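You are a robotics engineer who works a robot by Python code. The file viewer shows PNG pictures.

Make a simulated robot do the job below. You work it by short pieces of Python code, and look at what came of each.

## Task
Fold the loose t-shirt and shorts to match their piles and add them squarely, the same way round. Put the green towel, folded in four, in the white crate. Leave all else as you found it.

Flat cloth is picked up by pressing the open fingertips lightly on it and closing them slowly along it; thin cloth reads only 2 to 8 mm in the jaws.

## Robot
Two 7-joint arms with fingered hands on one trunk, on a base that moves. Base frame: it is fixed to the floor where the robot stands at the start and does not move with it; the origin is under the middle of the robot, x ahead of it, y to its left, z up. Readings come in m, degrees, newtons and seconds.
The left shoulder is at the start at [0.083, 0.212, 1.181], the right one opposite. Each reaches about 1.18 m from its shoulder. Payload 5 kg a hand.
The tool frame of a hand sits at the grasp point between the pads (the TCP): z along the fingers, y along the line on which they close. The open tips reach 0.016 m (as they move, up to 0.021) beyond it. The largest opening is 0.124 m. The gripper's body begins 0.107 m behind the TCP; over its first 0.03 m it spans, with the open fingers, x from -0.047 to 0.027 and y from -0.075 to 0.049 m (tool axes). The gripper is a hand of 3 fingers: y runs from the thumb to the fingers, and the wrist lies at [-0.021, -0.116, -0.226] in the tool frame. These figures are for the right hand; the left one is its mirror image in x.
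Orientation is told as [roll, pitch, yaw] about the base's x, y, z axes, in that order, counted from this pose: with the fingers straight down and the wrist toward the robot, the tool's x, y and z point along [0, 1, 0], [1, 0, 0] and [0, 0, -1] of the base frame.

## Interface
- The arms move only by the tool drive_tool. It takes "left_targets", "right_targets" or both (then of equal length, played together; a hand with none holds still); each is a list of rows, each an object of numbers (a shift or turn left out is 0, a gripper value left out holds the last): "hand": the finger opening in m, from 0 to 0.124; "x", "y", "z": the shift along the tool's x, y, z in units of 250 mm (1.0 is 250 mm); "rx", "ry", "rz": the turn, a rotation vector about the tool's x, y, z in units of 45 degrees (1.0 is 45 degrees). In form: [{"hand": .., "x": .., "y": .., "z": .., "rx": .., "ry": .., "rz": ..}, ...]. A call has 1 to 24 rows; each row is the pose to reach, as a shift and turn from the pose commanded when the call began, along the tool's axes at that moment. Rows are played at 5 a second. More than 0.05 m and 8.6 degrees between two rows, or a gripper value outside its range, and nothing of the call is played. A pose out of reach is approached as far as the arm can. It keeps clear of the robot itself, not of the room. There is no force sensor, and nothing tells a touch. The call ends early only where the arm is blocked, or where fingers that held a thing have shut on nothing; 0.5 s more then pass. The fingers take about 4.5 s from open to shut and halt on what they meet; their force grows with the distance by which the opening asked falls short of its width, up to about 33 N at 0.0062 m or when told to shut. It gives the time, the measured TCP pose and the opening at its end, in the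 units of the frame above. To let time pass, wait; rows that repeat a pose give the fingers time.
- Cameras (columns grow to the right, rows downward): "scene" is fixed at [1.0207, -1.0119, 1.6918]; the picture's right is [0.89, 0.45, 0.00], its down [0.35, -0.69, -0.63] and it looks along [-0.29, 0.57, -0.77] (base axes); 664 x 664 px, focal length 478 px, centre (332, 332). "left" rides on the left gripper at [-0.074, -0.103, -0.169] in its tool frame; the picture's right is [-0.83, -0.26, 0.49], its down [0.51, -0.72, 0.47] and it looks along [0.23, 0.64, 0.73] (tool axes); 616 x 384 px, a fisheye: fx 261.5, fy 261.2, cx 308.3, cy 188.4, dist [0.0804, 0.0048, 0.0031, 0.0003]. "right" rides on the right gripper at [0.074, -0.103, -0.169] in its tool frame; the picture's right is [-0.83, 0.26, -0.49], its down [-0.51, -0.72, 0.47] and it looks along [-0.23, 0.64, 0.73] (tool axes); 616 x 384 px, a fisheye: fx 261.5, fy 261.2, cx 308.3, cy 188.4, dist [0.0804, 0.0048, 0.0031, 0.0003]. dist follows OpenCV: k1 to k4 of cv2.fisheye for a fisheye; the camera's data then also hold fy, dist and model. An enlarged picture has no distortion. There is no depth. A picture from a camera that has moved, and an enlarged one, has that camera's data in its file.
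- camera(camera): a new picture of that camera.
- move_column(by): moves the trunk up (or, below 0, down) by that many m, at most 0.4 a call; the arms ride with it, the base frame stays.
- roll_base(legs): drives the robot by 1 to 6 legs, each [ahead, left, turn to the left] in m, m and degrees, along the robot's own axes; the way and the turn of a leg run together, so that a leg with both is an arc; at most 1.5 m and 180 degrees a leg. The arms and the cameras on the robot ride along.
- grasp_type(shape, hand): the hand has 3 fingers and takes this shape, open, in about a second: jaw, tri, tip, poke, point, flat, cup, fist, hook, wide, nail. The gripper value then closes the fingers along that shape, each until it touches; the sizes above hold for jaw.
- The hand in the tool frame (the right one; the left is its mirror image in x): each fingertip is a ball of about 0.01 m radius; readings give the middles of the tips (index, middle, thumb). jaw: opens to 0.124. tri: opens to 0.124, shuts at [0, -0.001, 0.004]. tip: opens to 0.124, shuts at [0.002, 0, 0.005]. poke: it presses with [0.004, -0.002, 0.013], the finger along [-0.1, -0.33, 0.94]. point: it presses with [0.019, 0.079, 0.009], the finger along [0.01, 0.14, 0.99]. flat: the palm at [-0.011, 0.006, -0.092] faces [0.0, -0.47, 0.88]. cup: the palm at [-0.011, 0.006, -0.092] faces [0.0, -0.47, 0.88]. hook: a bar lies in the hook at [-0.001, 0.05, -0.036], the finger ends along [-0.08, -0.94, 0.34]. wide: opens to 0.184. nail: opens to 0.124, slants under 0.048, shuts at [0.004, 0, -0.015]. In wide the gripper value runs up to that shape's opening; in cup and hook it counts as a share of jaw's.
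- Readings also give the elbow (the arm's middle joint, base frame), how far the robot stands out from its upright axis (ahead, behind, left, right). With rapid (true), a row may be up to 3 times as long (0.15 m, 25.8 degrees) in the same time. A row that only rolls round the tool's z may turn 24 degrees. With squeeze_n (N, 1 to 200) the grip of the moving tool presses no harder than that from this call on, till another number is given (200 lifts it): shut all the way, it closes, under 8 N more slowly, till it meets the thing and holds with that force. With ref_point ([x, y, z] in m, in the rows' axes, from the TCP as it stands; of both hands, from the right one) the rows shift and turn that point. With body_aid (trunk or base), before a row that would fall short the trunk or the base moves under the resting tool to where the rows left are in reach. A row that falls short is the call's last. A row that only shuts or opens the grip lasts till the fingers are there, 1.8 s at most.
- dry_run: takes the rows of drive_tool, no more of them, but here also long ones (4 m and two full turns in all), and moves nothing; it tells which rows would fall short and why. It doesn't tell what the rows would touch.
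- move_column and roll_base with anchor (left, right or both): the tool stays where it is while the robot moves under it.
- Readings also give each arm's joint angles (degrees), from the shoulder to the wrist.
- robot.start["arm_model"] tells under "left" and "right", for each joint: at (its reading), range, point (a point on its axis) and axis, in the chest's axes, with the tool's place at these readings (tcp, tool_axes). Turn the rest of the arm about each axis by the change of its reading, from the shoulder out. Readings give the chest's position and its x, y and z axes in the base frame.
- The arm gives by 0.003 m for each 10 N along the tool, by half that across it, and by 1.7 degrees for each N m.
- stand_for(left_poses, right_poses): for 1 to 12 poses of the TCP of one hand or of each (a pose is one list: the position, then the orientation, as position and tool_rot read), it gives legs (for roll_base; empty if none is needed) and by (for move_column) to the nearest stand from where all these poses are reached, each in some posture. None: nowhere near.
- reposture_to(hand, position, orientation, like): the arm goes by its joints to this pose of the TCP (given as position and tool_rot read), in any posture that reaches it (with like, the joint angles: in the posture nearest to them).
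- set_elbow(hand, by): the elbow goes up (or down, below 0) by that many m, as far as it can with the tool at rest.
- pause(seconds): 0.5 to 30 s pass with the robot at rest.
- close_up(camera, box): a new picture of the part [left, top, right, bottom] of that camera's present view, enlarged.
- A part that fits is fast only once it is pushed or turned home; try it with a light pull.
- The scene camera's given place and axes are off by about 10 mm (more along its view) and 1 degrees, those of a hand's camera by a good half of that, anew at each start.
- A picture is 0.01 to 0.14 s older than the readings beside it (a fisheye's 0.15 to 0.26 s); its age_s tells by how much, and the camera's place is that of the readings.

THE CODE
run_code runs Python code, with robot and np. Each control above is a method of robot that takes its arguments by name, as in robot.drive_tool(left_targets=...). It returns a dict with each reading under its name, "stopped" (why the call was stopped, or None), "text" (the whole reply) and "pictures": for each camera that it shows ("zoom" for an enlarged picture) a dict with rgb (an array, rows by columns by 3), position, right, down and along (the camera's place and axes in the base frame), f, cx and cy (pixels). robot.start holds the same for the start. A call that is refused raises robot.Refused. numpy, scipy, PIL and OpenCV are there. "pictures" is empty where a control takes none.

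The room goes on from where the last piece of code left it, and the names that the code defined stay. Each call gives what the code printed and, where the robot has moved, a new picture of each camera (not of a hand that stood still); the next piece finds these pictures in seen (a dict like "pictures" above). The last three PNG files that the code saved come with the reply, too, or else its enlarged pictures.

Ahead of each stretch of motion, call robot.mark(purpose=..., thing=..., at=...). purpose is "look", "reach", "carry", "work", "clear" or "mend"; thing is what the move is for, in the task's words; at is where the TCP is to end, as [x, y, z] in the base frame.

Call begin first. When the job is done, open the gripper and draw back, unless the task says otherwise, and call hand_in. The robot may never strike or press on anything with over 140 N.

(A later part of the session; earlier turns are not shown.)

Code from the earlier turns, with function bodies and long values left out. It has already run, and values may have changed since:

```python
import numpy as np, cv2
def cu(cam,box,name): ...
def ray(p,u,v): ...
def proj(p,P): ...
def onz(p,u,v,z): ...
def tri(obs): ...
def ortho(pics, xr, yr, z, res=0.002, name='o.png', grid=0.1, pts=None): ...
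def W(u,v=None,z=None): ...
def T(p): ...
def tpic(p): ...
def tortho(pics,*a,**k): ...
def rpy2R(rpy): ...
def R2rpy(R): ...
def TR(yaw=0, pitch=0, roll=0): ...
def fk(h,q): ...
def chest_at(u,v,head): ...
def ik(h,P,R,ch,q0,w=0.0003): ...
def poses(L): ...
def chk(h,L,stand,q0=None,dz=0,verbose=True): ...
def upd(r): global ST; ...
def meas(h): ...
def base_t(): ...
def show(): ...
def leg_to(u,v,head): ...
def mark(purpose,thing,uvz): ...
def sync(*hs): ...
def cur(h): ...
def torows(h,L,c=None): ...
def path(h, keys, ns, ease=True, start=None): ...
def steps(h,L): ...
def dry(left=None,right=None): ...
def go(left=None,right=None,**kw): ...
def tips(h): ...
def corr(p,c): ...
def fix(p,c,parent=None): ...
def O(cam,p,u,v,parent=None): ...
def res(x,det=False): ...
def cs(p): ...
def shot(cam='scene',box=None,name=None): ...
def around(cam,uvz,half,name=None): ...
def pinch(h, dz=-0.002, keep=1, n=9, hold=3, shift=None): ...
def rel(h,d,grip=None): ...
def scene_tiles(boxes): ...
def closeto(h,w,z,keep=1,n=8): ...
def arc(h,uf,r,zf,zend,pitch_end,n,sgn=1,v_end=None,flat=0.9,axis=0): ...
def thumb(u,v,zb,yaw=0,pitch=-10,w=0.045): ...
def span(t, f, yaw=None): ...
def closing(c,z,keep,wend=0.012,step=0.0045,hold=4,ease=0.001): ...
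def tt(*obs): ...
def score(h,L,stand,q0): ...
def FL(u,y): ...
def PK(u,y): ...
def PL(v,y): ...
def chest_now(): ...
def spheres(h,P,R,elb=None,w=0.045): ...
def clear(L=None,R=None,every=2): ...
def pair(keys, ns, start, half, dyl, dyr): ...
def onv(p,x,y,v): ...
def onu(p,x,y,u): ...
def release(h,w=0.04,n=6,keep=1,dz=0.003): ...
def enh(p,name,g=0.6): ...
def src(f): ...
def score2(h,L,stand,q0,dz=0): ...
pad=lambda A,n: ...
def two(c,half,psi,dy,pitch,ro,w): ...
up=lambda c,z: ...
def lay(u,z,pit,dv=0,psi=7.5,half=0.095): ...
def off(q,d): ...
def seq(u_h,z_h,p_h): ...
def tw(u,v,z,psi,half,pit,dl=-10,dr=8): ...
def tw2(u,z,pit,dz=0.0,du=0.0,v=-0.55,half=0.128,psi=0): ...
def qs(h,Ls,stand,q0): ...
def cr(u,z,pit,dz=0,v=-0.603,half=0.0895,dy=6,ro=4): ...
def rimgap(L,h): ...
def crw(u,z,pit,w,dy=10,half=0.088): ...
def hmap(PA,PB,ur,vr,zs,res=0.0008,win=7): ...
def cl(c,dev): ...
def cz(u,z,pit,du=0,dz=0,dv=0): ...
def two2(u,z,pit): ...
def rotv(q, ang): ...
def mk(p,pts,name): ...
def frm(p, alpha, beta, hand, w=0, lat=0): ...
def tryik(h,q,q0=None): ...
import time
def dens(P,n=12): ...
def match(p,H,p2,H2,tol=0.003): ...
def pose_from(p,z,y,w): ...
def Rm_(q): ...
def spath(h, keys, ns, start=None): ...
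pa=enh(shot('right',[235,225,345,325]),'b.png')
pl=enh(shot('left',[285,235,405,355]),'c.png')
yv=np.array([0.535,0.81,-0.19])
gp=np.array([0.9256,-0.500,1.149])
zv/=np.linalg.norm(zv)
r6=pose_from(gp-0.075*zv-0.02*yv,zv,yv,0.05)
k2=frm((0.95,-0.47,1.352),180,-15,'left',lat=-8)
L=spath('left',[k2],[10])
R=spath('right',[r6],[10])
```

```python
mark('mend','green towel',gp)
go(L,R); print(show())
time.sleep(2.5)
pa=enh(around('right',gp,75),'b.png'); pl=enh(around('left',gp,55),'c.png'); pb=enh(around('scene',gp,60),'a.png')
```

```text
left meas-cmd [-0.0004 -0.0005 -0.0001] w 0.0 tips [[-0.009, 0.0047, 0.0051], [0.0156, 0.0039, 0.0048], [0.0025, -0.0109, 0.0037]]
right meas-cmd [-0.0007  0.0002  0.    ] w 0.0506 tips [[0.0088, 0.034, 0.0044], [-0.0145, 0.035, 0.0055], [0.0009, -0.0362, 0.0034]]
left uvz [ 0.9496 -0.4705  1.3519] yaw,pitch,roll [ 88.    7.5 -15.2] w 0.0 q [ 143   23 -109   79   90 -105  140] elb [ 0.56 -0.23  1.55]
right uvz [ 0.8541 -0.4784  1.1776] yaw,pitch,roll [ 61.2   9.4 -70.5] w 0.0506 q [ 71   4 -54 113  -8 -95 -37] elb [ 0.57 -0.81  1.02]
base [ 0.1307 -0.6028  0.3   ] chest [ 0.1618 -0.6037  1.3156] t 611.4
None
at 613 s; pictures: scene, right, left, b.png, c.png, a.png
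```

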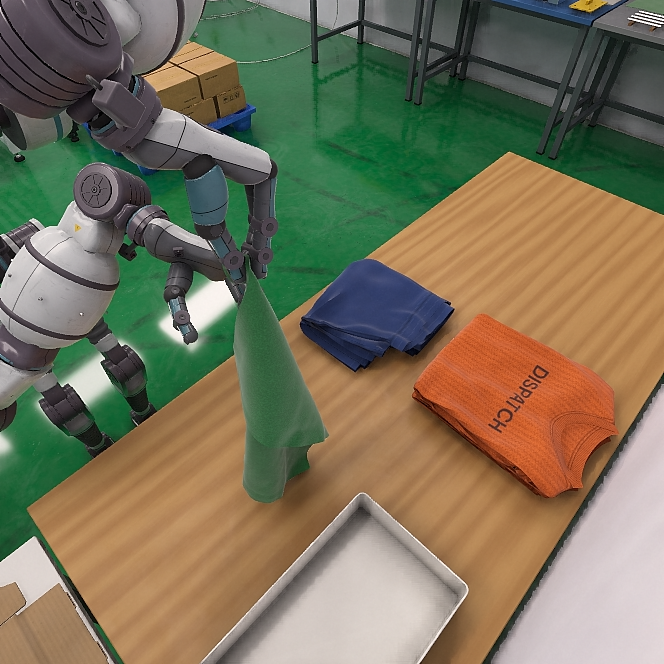

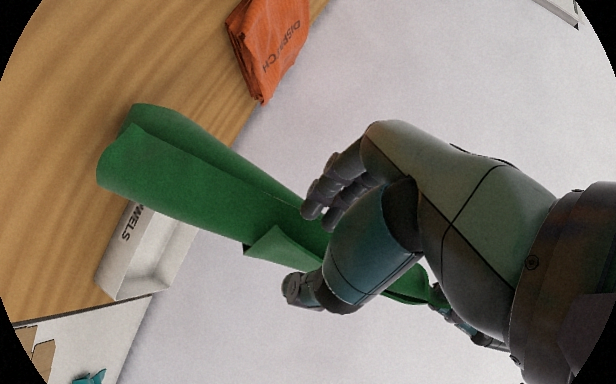

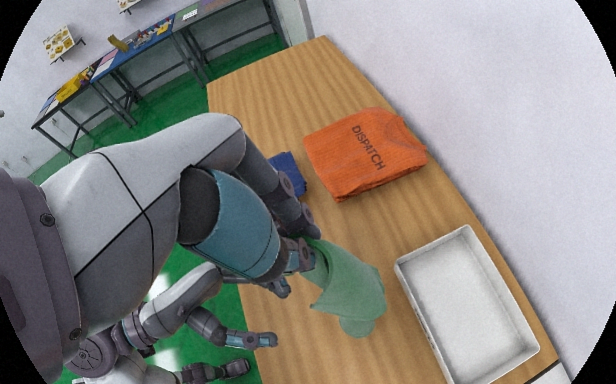

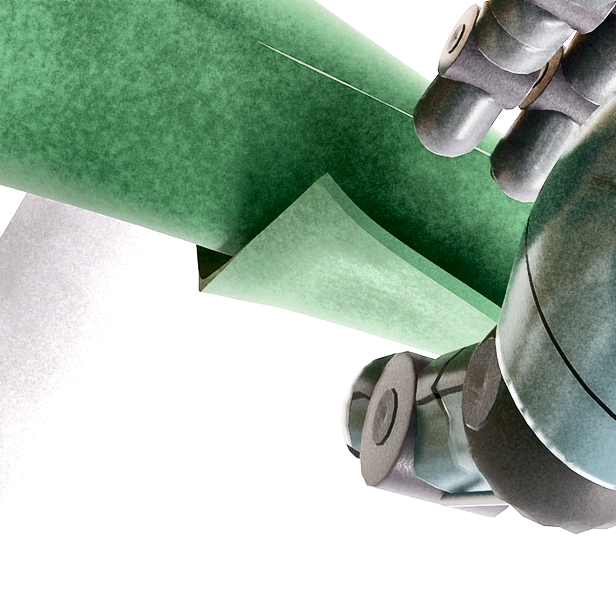

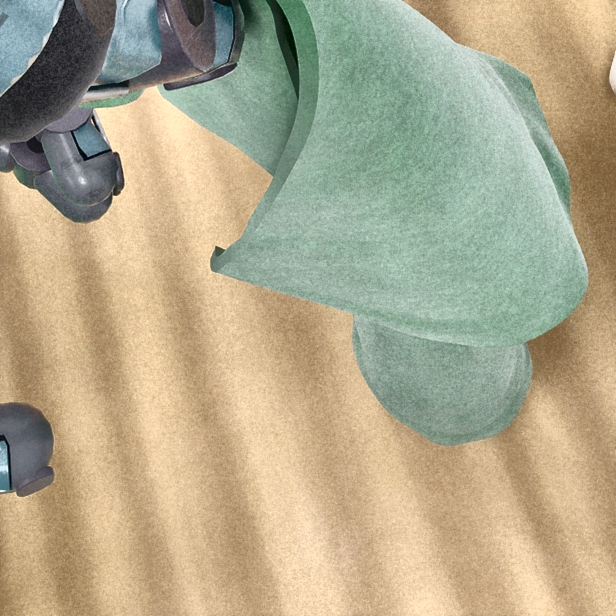

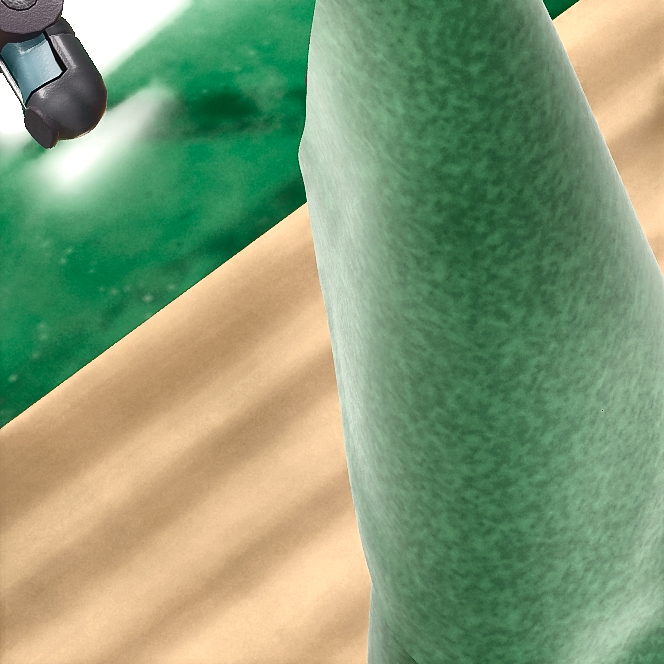

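```python
pm,Rm=meas('right')
def tf(X): return (Rm.T@(W(*X)-pm)).round(3)
for t in tips('right'): print('tip in left pic',proj(pl,t).round(),'in right',proj(pa,t).round())
for a,b in (((327,173),(216,247)),((322,178),(211,270))):
    X,e=tt((pa,*a),(pl,*b)); print(X,e,tf(X))
print('hem'); 
for x,y in ((295,203),(265,232),(235,260),(203,290)):
    D2=dens([(211,270),(280,292),(355,313),(420,336),(490,346),(540,334),(575,305),(587,270)],10)
    c=min([(tri([(pa,x,y),(pl,a,b)]),a,b) for a,b in D2],key=lambda k:k[0][1][0]); X=T(c[0][0]); print(X.round(3),c[0][1],tf(X))
print('short')
for x,y in ((345,203),(385,243),(440,282),(495,318)):
    D2=dens([(211,270),(216,252),(230,250),(260,212),(295,160),(315,100),(317,40),(305,0)],10)
    cs=sorted([(tri([(pa,x,y),(pl,a,b)]),a,b) for a,b in D2],key=lambda k:k[0][1][0])[:3]
    print([(tf(T(c[0][0])).tolist(),c[0][1][0],int(c[1]),int(c[2])) for c in cs])
```

```text
tip in left pic [ 82. 179.] in right [437. 129.]
tip in left pic [ 90. 157.] in right [512. 173.]
tip in left pic [ 15. 425.] in right [378. 422.]
[ 0.9006 -0.4765  1.1375] [0.0045, 0.0045] [0.02  0.03  0.049]
[ 0.8968 -0.4803  1.1373] [0.0065, 0.0065] [0.022 0.025 0.048]
hem
[ 0.896 -0.485  1.135] [0.0017, 0.0017] [0.024 0.022 0.051]
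[ 0.907 -0.494  1.13 ] [0.0, 0.0] [0.025 0.02  0.066]
[ 0.924 -0.506  1.122] [0.0002, 0.0002] [0.025 0.019 0.088]
[ 0.945 -0.521  1.113] [0.0001, 0.0001] [0.026 0.017 0.116]
short
[([0.007, 0.039, 0.063], 0.0002, 263, 206), ([0.008, 0.037, 0.062], 0.0003, 260, 212), ([0.008, 0.036, 0.062], 0.0007, 257, 215)]
[([-0.007, 0.031, 0.059], 0.0, 254, 219), ([-0.007, 0.032, 0.06], 0.0003, 257, 215), ([-0.007, 0.03, 0.058], 0.0004, 251, 223)]
[([-0.026, 0.027, 0.058], 0.0001, 257, 215), ([-0.027, 0.028, 0.058], 0.0002, 260, 212), ([-0.026, 0.026, 0.057], 0.0005, 254, 219)]
[([-0.046, 0.025, 0.057], 0.0001, 263, 206), ([-0.046, 0.026, 0.058], 0.0003, 267, 201), ([-0.045, 0.024, 0.056], 0.0006, 260, 212)]
at 613 s; pictures: none, as the robot has not moved
```

```python
c=cur('right'); Rl=Rm_(c); xv,yv,zv=Rl.T
k0=c.copy(); k0[:3]+=0.03*zv+0.015*yv-0.002*xv; k0[6]=0.046
k1=c.copy(); k1[:3]+=0.081*zv+0.015*yv-0.003*xv; k1[6]=0.04
R=list(path('right',[k0,k1],[3,5]))
for i,w in enumerate((0.034,0.028,0.022,0.016,0.010)):
    q=k1.copy(); q[:3]+=yv*0.006*(i+1)/5; q[6]=w; R.append(q)
q=R[-1].copy(); q[6]=0; R+=[q]*3
go(right=np.array(R),squeeze_n=16); print(show())
pa=enh(around('right',cur('right')[:3],70),'b.png'); pl=enh(around('left',cur('right')[:3],55),'c.png')
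```

```text
right meas-cmd [-0.001  -0.0002  0.0003] w 0.0 tips [[0.0117, 0.0047, 0.006], [-0.0152, 0.0034, 0.0038], [0.0008, -0.0113, 0.0038]]
left uvz [ 0.9496 -0.4707  1.352 ] yaw,pitch,roll [ 88.    7.5 -15.2] w 0.0 q [ 143   23 -109   79   90 -105  140] elb [ 0.56 -0.23  1.55]
right uvz [ 0.9298 -0.5013  1.1505] yaw,pitch,roll [ 61.2   9.4 -70.5] w 0.0 q [ 71   6 -52 105  -6 -84 -37] elb [ 0.57 -0.84  1.03]
base [ 0.1307 -0.6028  0.3   ] chest [ 0.1618 -0.6038  1.3156] t 617.4
None
at 618 s; pictures: scene, right, b.png, c.png
```

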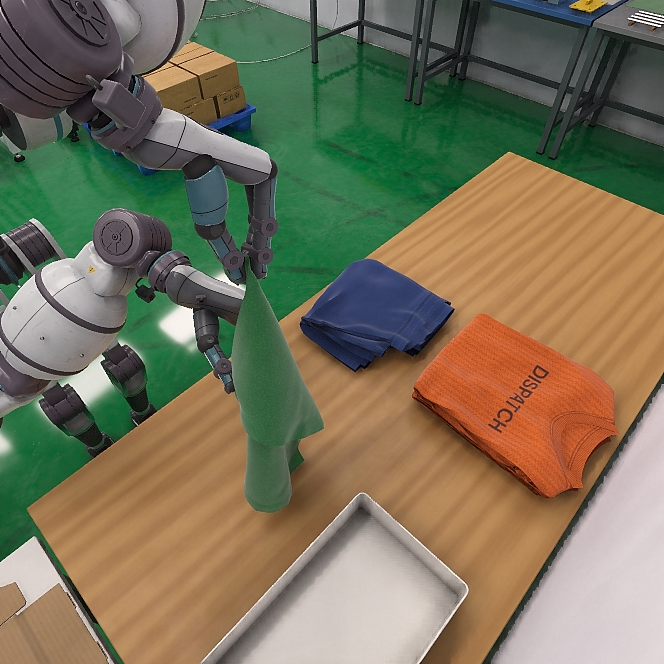

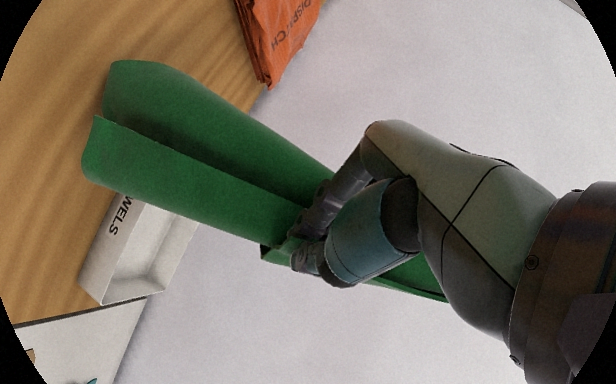

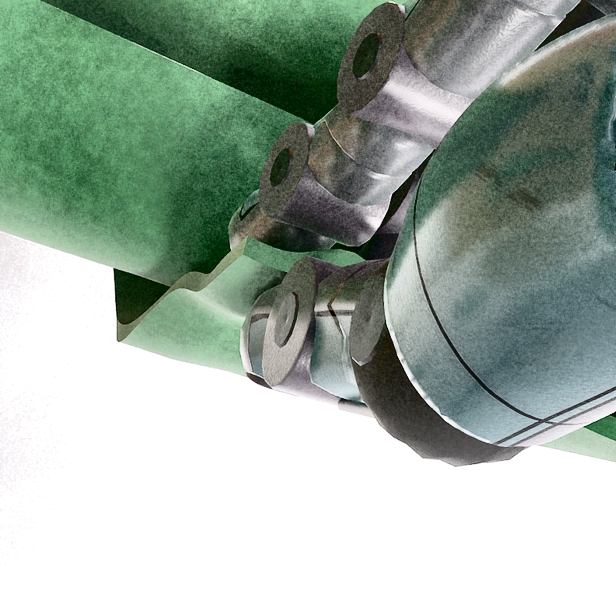

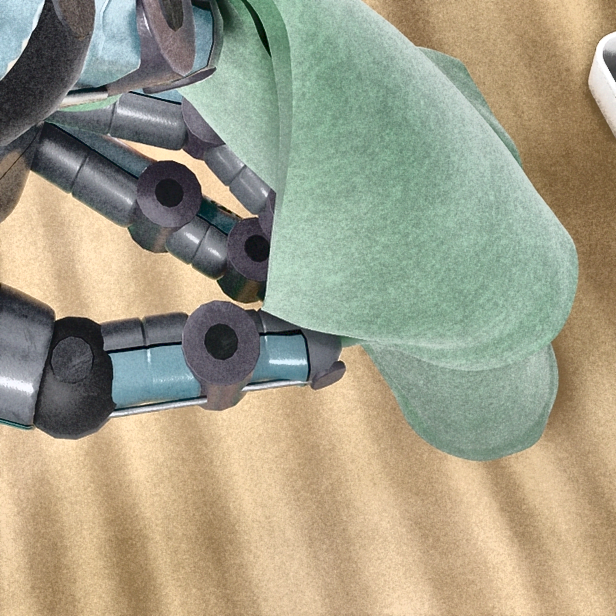

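```python
l1=frm((0.97,-0.46,1.35),105,2,'left',lat=8); l2=frm((0.995,-0.44,1.34),45,12,'left',lat=20); l3=frm((1.005,-0.42,1.32),0,12,'left',lat=28)
r1=frm((0.86,-0.495,1.185),-18,58,'right',lat=0); r2=frm((0.795,-0.455,1.255),-6,32,'right',lat=14); r3=frm((0.765,-0.42,1.32),0,8,'right',lat=28)
ns=[12,9,9]
L=spath('left',[l1,l2,l3],ns); R=spath('right',[r1,r2,r3],ns); print(steps('left',L),steps('right',R)); clear(L,R,1)
print(np.linalg.norm(L[:,:3]-R[:,:3],axis=1).round(3)); dry(L[1::2],R[1::2]); print(tryik('right',r3),tryik('left',l3))
```

```text
(np.float64(0.004437117195132386), np.float64(8.459702912512643)) (np.float64(0.013047419879356684), np.float64(4.5036238243980415))
gap (np.float64(0.08), 20, 8, 3) max u (np.float64(1.055), 'left', 29, 7) lowest body (np.float64(0.938), 'right', 11, 14)
[0.205 0.204 0.203 0.202 0.201 0.2   0.199 0.199 0.199 0.2   0.2   0.201 0.202 0.203 0.204 0.205 0.207 0.21  0.213 0.215 0.218 0.22  0.222 0.225 0.228 0.231 0.234 0.237 0.239 0.24 ]
every row is in reach
left fingertips at the last pose, as now bent (base frame): [[0.83, -0.697, 1.317], [0.854, -0.703, 1.322], [0.847, -0.686, 1.312]]
right fingertips at the last pose, as now bent (base frame): [[0.602, -0.613, 1.316], [0.626, -0.623, 1.32], [0.609, -0.632, 1.31]]
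(array([  75.,  -11.,  -13.,  102.,   64., -102.,  -28.]), 0.0001, array([ 0.59, -0.71,  1.07])) (array([ 140.,   31., -136.,   55.,   14.,   73.,   77.]), 0.0004, array([ 0.56, -0.16,  1.5 ]))
at 620 s; pictures: scene
```

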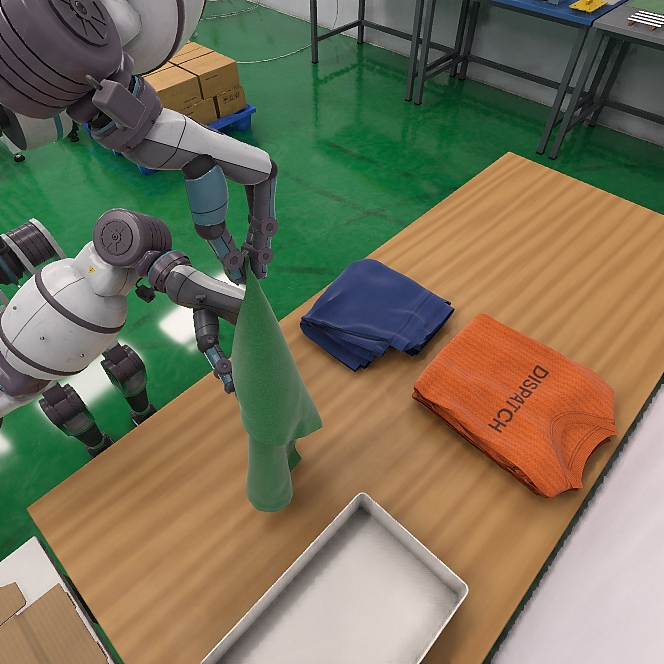

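```python
mark('mend','green towel',r3[:3])
go(L,R); print(show())
time.sleep(2.5)
pa=enh(shot('right'),'b.png'); pl=enh(shot('left'),'c.png'); pb=enh(around('scene',(0.88,-0.42,1.1),130),'a.png')
```

```text
left meas-cmd [-0.0007 -0.001   0.0001] w 0.0 tips [[-0.0096, 0.0064, 0.0059], [0.0164, 0.0014, 0.0056], [-0.0009, -0.0123, 0.0058]]
right meas-cmd [-0.0005  0.0002 -0.0002] w 0.0 tips [[0.011, 0.0051, 0.0066], [-0.0152, 0.0034, 0.0038], [-0.0001, -0.0122, 0.0044]]
left uvz [ 1.0043 -0.421   1.3201] yaw,pitch,roll [-96.3 -27.3  13.4] w 0.0 q [114  37 -74  55 141 -78 -78] elb [ 0.58 -0.13  1.34]
right uvz [ 0.7645 -0.4198  1.3198] yaw,pitch,roll [ 94.4 -27.7  -9. ] w 0.0 q [ 87  13 -38 102  86 -74 -21] elb [ 0.63 -0.9   1.15]
base [ 0.1307 -0.6028  0.3   ] chest [ 0.1617 -0.6038  1.3158] t 626.8
None
at 629 s; pictures: scene, right, left, b.png, c.png, a.png
```

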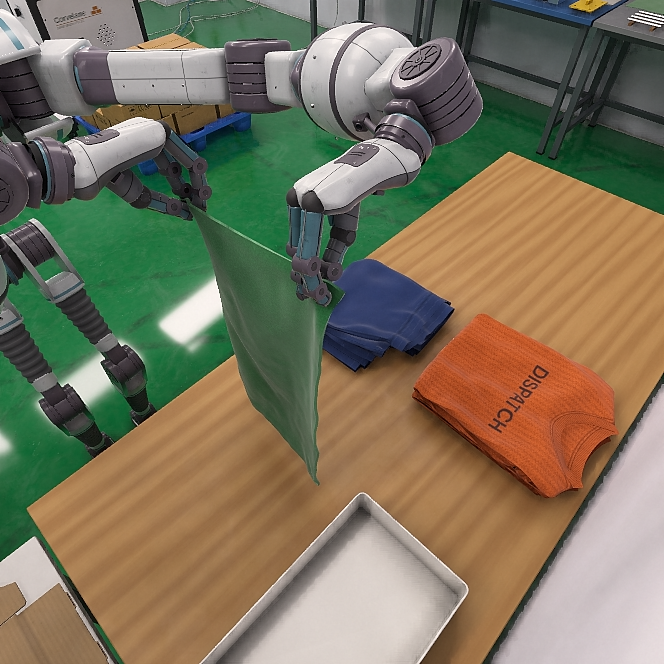

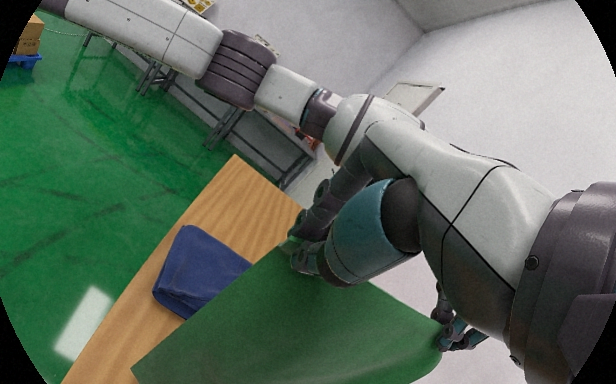

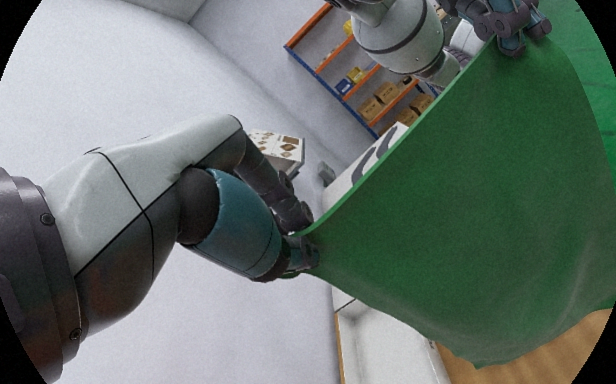

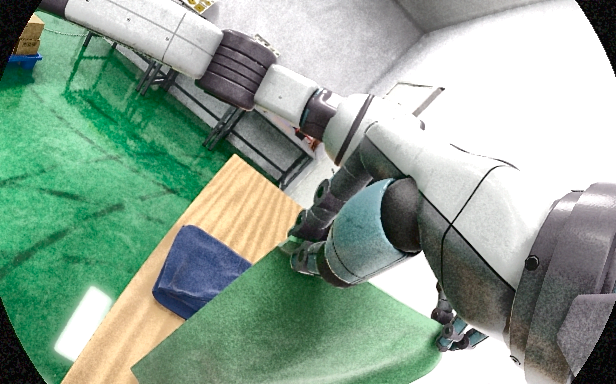

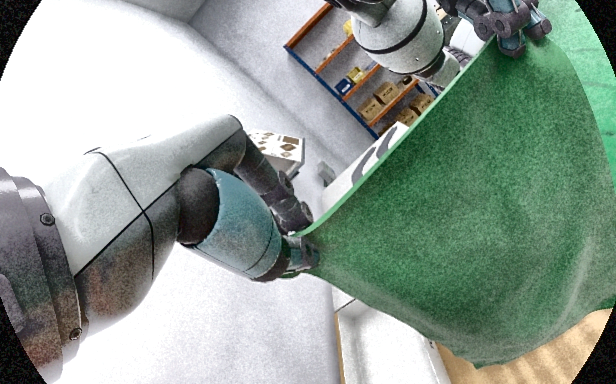

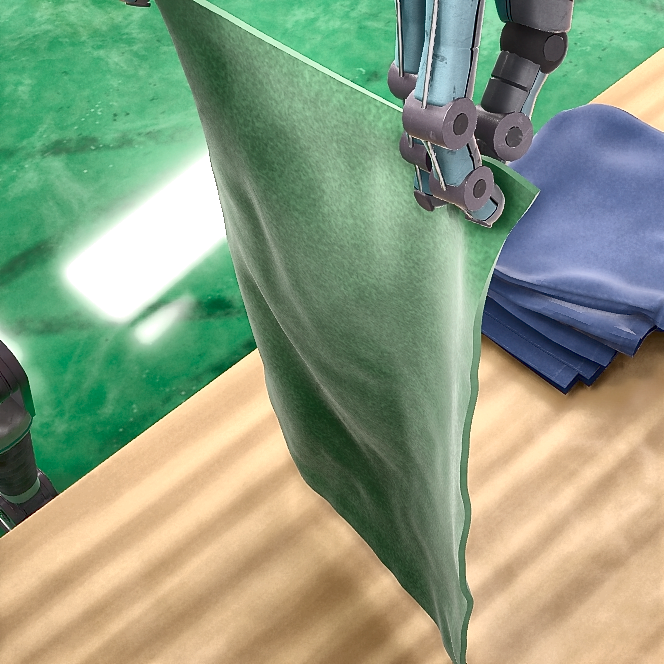

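```python
ps=shot('scene'); pr_=shot('right'); pl_=shot('left')
pb=enh(shot('scene',[225,370,345,490]),'a.png'); pa=enh(shot('right',[110,330,190,384]),'b.png'); pl=enh(shot('left',[430,290,616,384]),'c.png')
print('A top',tt((ps,344,292),(pl_,280,277)))
```

```text
A top (array([ 1.0261, -0.4005,  1.3178]), [0.0004, 0.0004])
at 629 s; pictures: a.png, b.png, c.png
```

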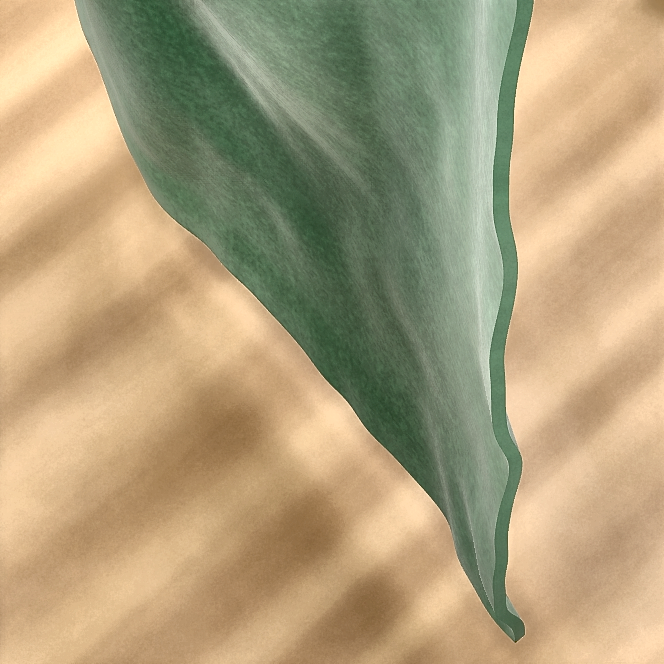

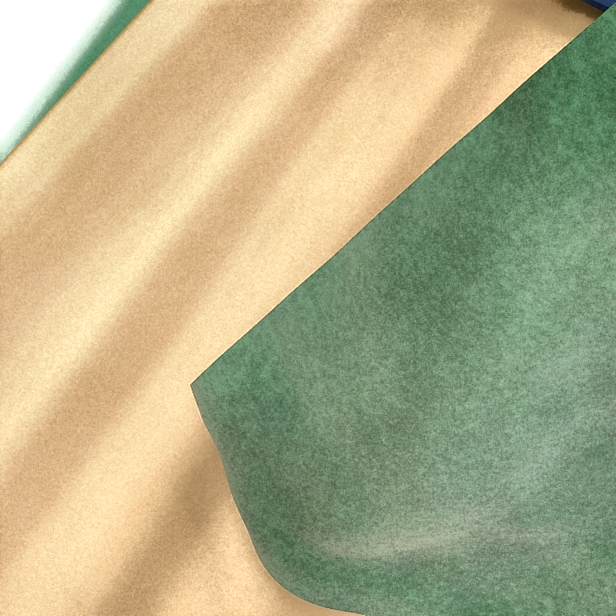

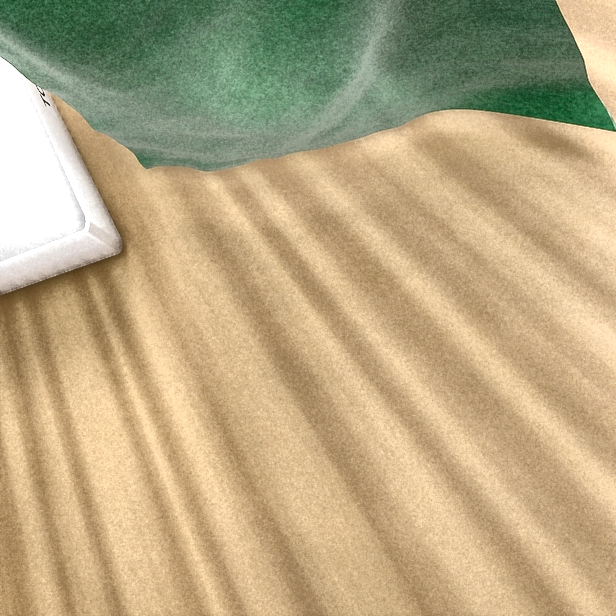

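```python
print('D',tt((pb,518,640),(pl,147,168)),'C',tt((pa,191,384),(pl,614,130)))
print('B top',tt((pr_,287,238),(pl_,551,31)), tt((pr_,287,238),(ps,186,201)))
```

```text
D (array([ 1.025 , -0.4554,  0.8538]), [0.0027, 0.0027]) C (array([ 0.7452, -0.3893,  0.8536]), [0.0065, 0.0065])
B top (array([ 0.7502, -0.4125,  1.3118]), [0.0011, 0.0011]) (array([ 0.7484, -0.4166,  1.3132]), [0.0016, 0.0016])
at 629 s; pictures: none, as the robot has not moved
```

```python
pl=enh(shot('left',[470,0,570,75]),'c.png'); pa=enh(shot('right',[265,215,345,295]),'b.png'); pb=enh(shot('scene',[165,180,225,240]),'a.png')
```

```text
at 629 s; pictures: c.png, b.png, a.png
```

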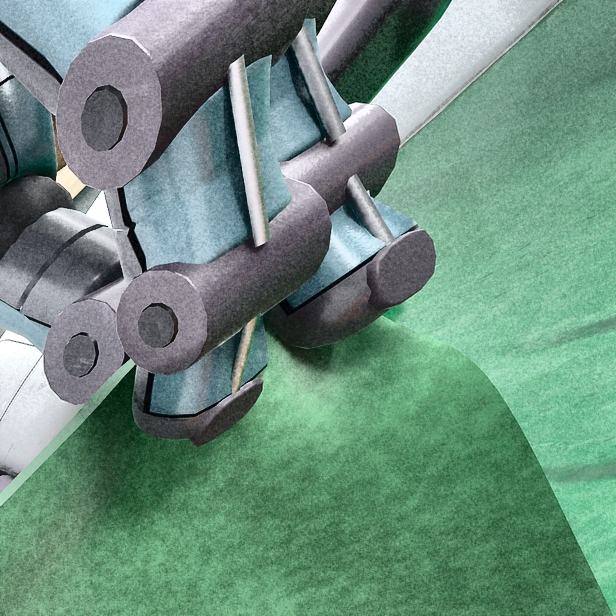

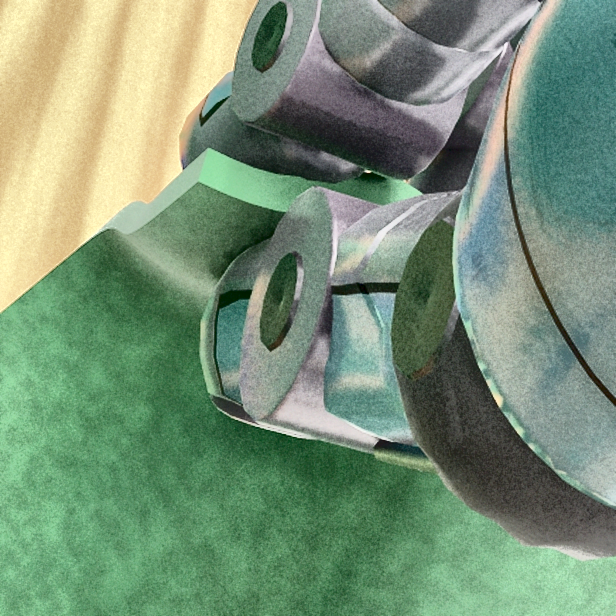

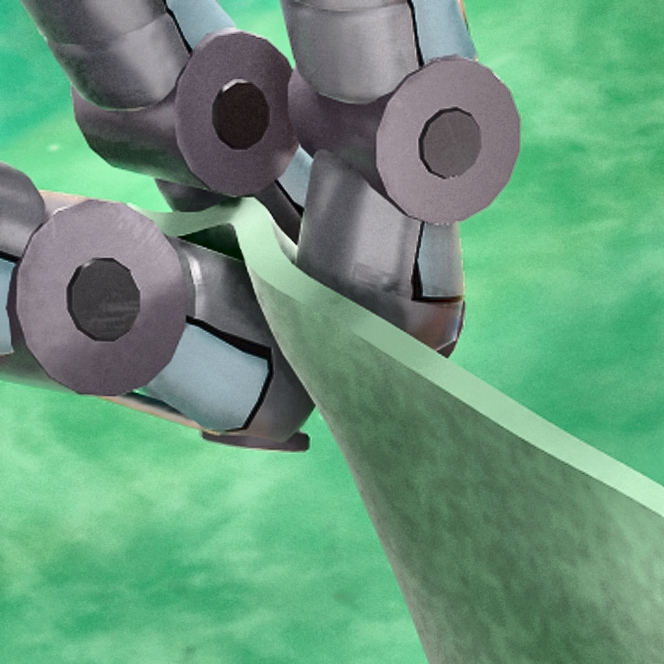

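```python
pm,Rm=meas('right')
X,e=tt((pa,200,180),(pb,135,210)); print('B',X,e,tf(X))
X,e=tt((pa,400,192),(pb,236,222)); print('mid',X,e,tf(X))
o,d=ray(pa,200,180); o_=Rm.T@(o-pm); d_=Rm.T@d
for yy in (-0.008,-0.004,0): print(yy,(o_+d_*(yy-o_[1])/d_[1]).round(3))
pm,Rm=meas('left'); print('A',tf((1.0261,-0.4005,1.3178)))
```

```text
B [ 0.7464 -0.4276  1.3204] [0.0011, 0.0011] [ 0.018 -0.005 -0.006]
mid [ 0.7661 -0.4241  1.3292] [0.0034, 0.0034] [-0.003  0.    -0.01 ]
-0.008 [ 0.02  -0.008 -0.013]
-0.004 [ 0.018 -0.004 -0.006]
0 [0.016 0.    0.001]
A [ 0.021 -0.021 -0.004]
at 629 s; pictures: none, as the robot has not moved
```

```python
def pair(v,z,latL,latR,uc=0.878,half=0.1215,dv=0.0,bL=10,bR=6):
    return frm((uc+half,v+dv,z),0,bL,'left',lat=latL), frm((uc-half,v-dv,z),0,bR,'right',lat=latR)
K=[pair(-0.45,1.268,26,22,uc=0.883),pair(-0.60,1.17,20,12),pair(-0.745,1.105,15,5),pair(-0.805,0.978,15,0)]
ns=[4,8,7,7]
L=spath('left',[k[0] for k in K],ns); R=spath('right',[k[1] for k in K],ns); print(steps('left',L),steps('right',R)); clear(L,R); dry(L[1::2],R[1::2])
```

```text
(np.float64(0.02677304009601481), np.float64(0.946821640531498)) (np.float64(0.02677304009601481), np.float64(2.0855569526663746))
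gap (np.float64(0.12), 0, 11, 2) max u (np.float64(1.058), 'left', 4, 7) lowest body (np.float64(1.001), 'left', 25, 4)
every row is in reach
left fingertips at the last pose, as now bent (base frame): [[0.713, -1.065, 0.973], [0.738, -1.068, 0.977], [0.727, -1.05, 0.971]]
right fingertips at the last pose, as now bent (base frame): [[0.482, -0.981, 0.971], [0.506, -0.991, 0.976], [0.488, -1.001, 0.975]]
at 629 s; pictures: scene
```

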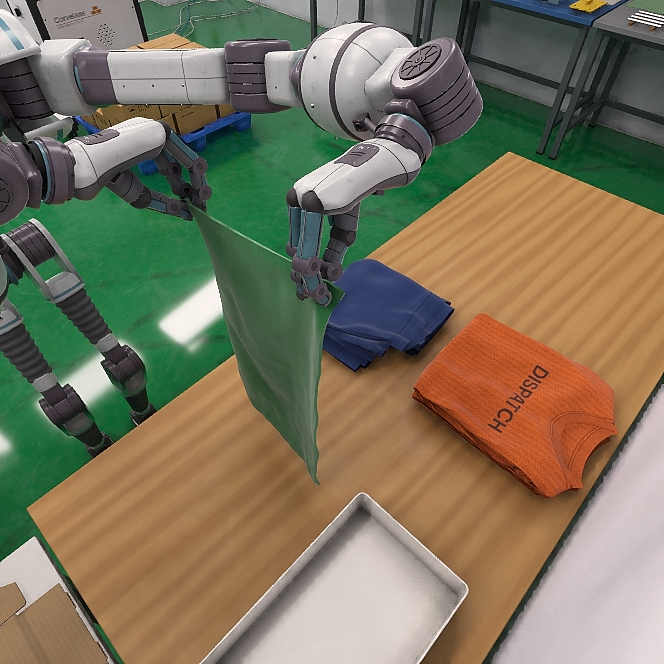

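```python
mark('work','green towel',K[-1][1][:3])
go(L,R); print(show())
tiles=scene_tiles([[190,380,360,550],[120,330,290,500],[60,420,230,590]])
tortho(tiles,(0.68,1.10),(-0.82,-0.38),0.803,0.0007,'o.png',0.05)
```

```text
left meas-cmd [-0.0009 -0.0006  0.001 ] w 0.0 tips [[-0.0096, 0.0064, 0.0059], [0.0164, 0.0014, 0.0056], [-0.0009, -0.0123, 0.0058]]
right meas-cmd [0.0001 0.     0.0005] w 0.0 tips [[0.011, 0.0051, 0.0066], [-0.0152, 0.0034, 0.0038], [0.0001, -0.0109, 0.0052]]
left uvz [ 0.9986 -0.8056  0.979 ] yaw,pitch,roll [-92.8 -14.8  10.7] w 0.0 q [100   9 -88  53 124 -46 -70] elb [ 0.65 -0.35  1.22]
right uvz [ 0.7566 -0.805   0.9785] yaw,pitch,roll [89.9  0.1 -6.1] w 0.0 q [ 58  50 -34 110  88 -81 -50] elb [ 0.41 -1.16  1.07]
base [ 0.1307 -0.6028  0.3   ] chest [ 0.1618 -0.6036  1.3154] t 634.9
None
at 635 s; pictures: scene, right, left, o.png
```

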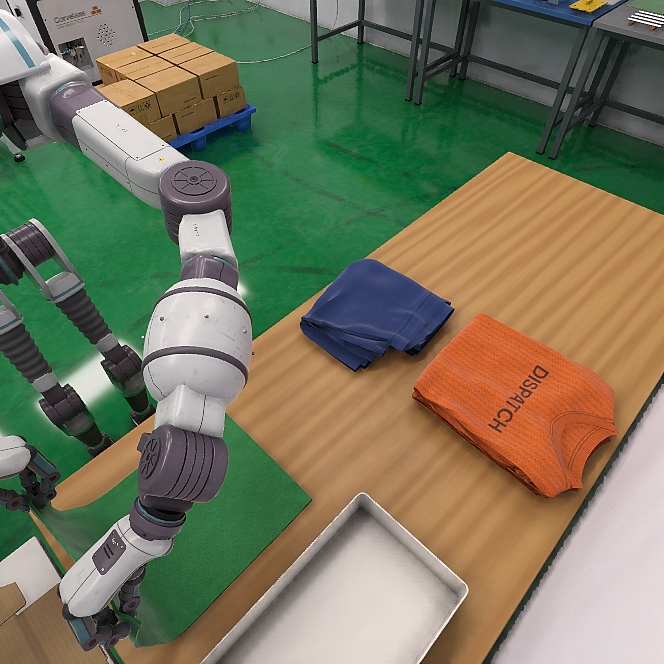

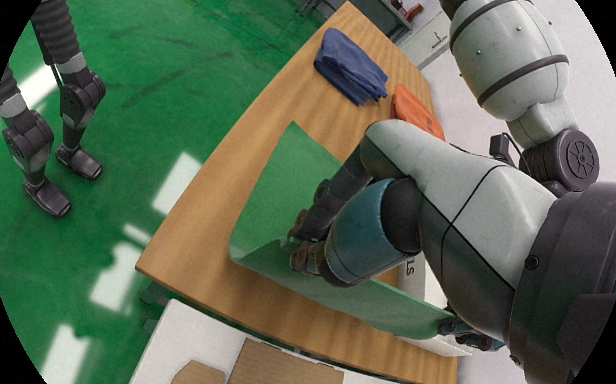

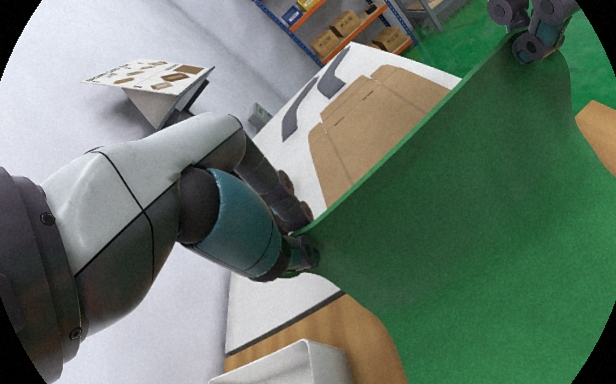

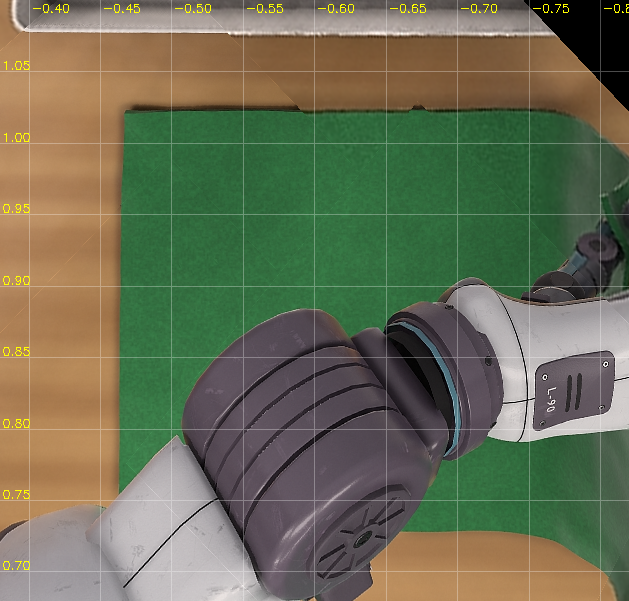

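```python
def pair2(vL,vR,z,latL,latR):
    return frm((0.9975,vL,z),0,8,'left',lat=latL), frm((0.7505,vR,z),0,4,'right',lat=latR)
K=[pair2(-0.705,-0.70,1.003,18,-4),pair2(-0.612,-0.606,0.968,22,-8),pair2(-0.543,-0.536,0.905,26,-10),pair2(-0.509,-0.502,0.850,29,-12),pair2(-0.500,-0.493,0.829,30,-12)]
ns=[5,4,4,4,3]
L=spath('left',[k[0] for k in K],ns); R=spath('right',[k[1] for k in K],ns); print(steps('left',L),steps('right',R)); clear(L,R); dry(L,R)
```

```text
(np.float64(0.027244510444349477), np.float64(1.0490616123707082)) (np.float64(0.028539443151590085), np.float64(1.184741148520751))
gap (np.float64(0.119), 19, 11, 3) max u (np.float64(1.059), 'left', 19, 7) lowest body (np.float64(0.833), 'left', 19, 4)
every row is in reach
left fingertips at the last pose, as now bent (base frame): [[0.799, -0.773, 0.827], [0.824, -0.776, 0.829], [0.813, -0.76, 0.819]]
right fingertips at the last pose, as now bent (base frame): [[0.566, -0.682, 0.822], [0.591, -0.691, 0.826], [0.572, -0.701, 0.827]]
at 635 s; pictures: scene
```

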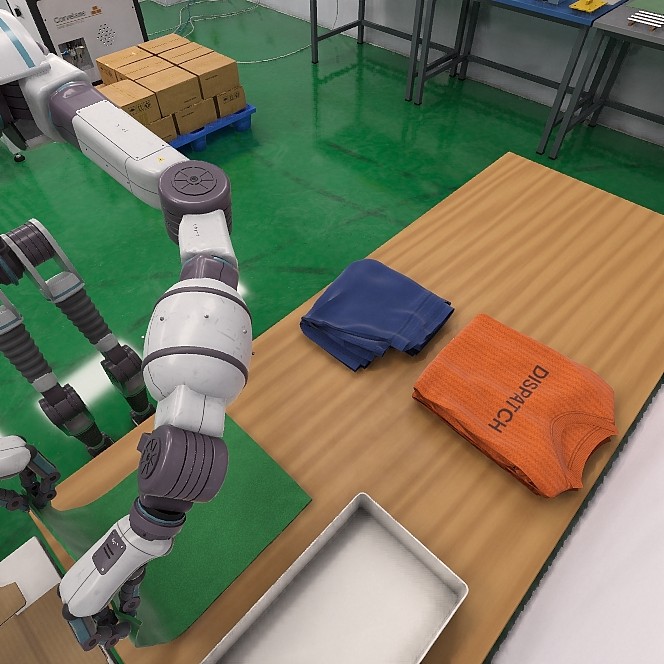

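```python
mark('work','green towel',K[-1][1][:3])
go(L,R); print(show())
tiles=scene_tiles([[190,380,360,550],[120,330,290,500],[90,460,260,630]])
tortho(tiles,(0.68,1.10),(-0.82,-0.38),0.806,0.0007,'o.png',0.05)
pa=enh(around('right',(0.75,-0.49,0.81),80),'b.png'); pl=enh(around('left',(1.0,-0.49,0.81),80),'c.png')
```

```text
left meas-cmd [-0.0008 -0.0003  0.0004] w 0.0 tips [[-0.0096, 0.0064, 0.0059], [0.0164, 0.0014, 0.0056], [-0.0003, -0.0112, 0.0048]]
right meas-cmd [0.0005 0.0003 0.0007] w 0.0 tips [[0.0106, 0.0056, 0.005], [-0.0152, 0.0034, 0.0038], [0.0001, -0.0134, 0.0051]]
left uvz [ 0.9967 -0.5003  0.8294] yaw,pitch,roll [-94.7 -29.4   9.5] w 0.0 q [  81   24  -68   38  137  -70 -108] elb [ 0.58 -0.23  1.1 ]
right uvz [ 0.751  -0.4927  0.8297] yaw,pitch,roll [89.2 11.9 -4.1] w 0.0 q [ 65  18 -60  96  57 -80 -29] elb [ 0.52 -0.93  1.  ]
base [ 0.1307 -0.6028  0.3   ] chest [ 0.1614 -0.6037  1.3164] t 639.6
None
at 640 s; pictures: scene, right, left, o.png, b.png, c.png
```

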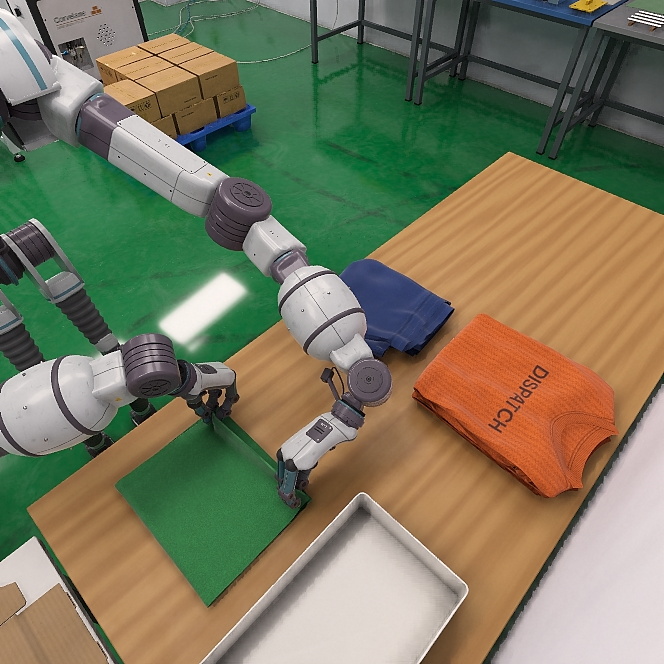

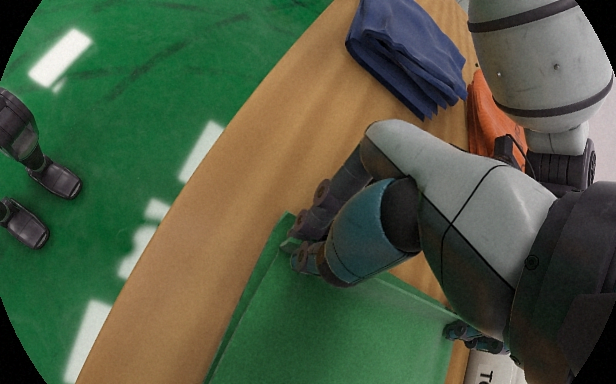

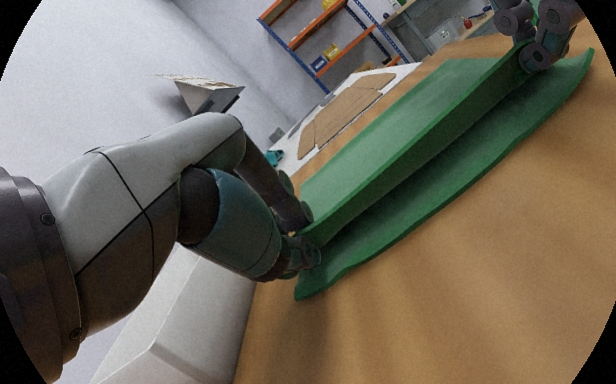

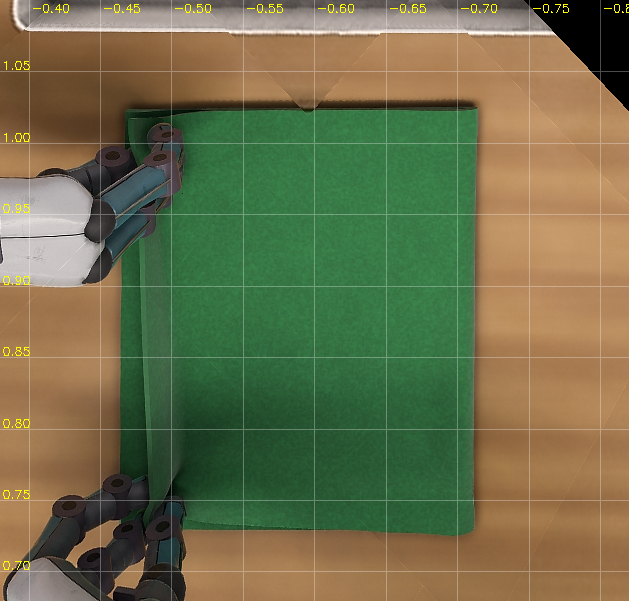

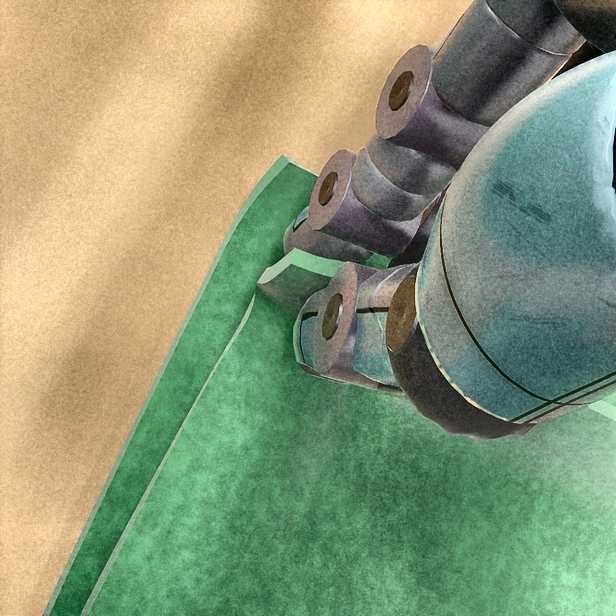

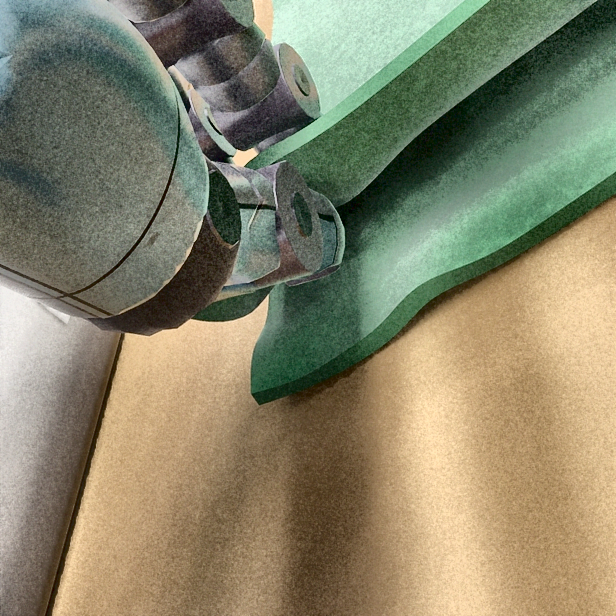

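```python
cL=cur('left'); cR=cur('right')
def opn(c,dv,dz,w):
    q=c.copy(); q[1]+=dv; q[2]+=dz; q[6]=w; return q
Lr=[opn(cL,0.004,0.003,0.012),opn(cL,0.009,0.006,0.022),opn(cL,0.016,0.009,0.032),opn(cL,0.026,0.013,0.04)]
Rr=[opn(cR,0.004,0.002,0.012),opn(cR,0.010,0.004,0.022),opn(cR,0.016,0.006,0.032),opn(cR,0.022,0.010,0.04)]
gl,gr=two((0.755,-0.588,0.862),0.096,0,8,0,0,0.064)
l1=(0.975,-0.455,0.89,-80,-20,6,0.05); l2=(0.86,-0.46,0.90,-40,-8,0,0.06)
r1=(0.75,-0.50,0.885,78,6,-3,0.05); r2=(0.752,-0.63,0.895,42,0,0,0.06)
ns=[4,7,7]
L=np.r_[Lr,path('left',[l1,l2,gl],ns,start=Lr[-1])]; R=np.r_[Rr,path('right',[r1,r2,gr],ns,start=Rr[-1])]
print(steps('left',L),steps('right',R)); clear(L,R,1); dry(L,R)
```

```text
(np.float64(0.02209893325278619), np.float64(6.280986290250187)) (np.float64(0.02259172712470884), np.float64(6.437484381507711))
gap (np.float64(0.03), 21, 8, 8) max u (np.float64(1.059), 'left', 3, 7) lowest body (np.float64(0.836), 'left', 0, 4)
every row is in reach
left fingertips at the last pose, as now bent (base frame): [[0.583, -0.7, 0.856], [0.589, -0.676, 0.858], [0.57, -0.686, 0.857]]
right fingertips at the last pose, as now bent (base frame): [[0.531, -0.864, 0.857], [0.525, -0.888, 0.858], [0.512, -0.871, 0.857]]
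at 640 s; pictures: scene
```

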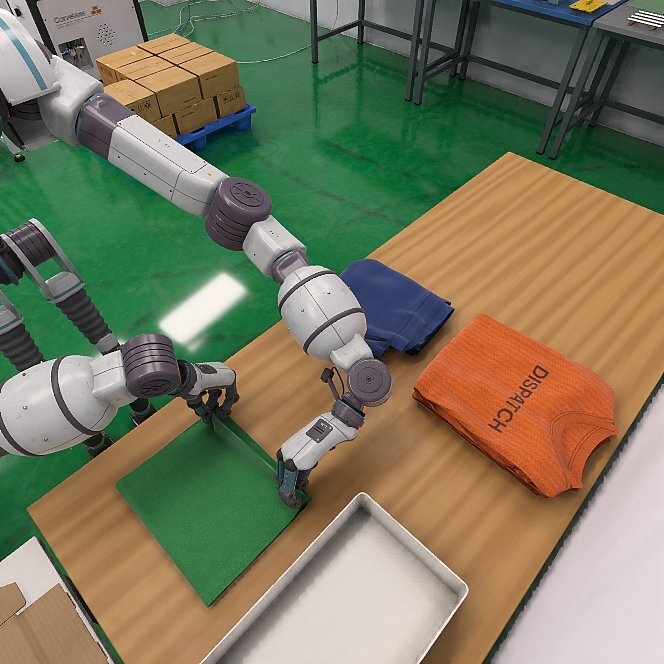

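```python
mark('clear','green towel',Rr[-1][:3])
go(np.array(Lr),np.array(Rr)); print(show())
pa=enh(around('right',(0.75,-0.49,0.81),80),'b.png'); pl=enh(around('left',(1.0,-0.49,0.81),80),'c.png')
```

```text
left meas-cmd [-0.0005 -0.0007  0.    ] w 0.033 tips [[-0.0094, 0.027, 0.0049], [0.0153, 0.0266, 0.0048], [-0.0002, -0.028, 0.003]]
right meas-cmd [-0.0006 -0.0004  0.0003] w 0.0298 tips [[0.009, 0.0271, 0.0049], [-0.0159, 0.0257, 0.0057], [0.0003, -0.0264, 0.004]]
left uvz [ 0.997  -0.4747  0.842 ] yaw,pitch,roll [-94.5 -29.8   9.1] w 0.033 q [  81   25  -67   38  137  -72 -107] elb [ 0.58 -0.22  1.11]
right uvz [ 0.7499 -0.4714  0.8393] yaw,pitch,roll [89.2 11.9 -4.1] w 0.0298 q [ 66  16 -60  95  56 -80 -28] elb [ 0.53 -0.91  1.  ]
base [ 0.1307 -0.6028  0.3   ] chest [ 0.1614 -0.604   1.3163] t 641.0
None
at 641 s; pictures: scene, right, left, b.png, c.png
```

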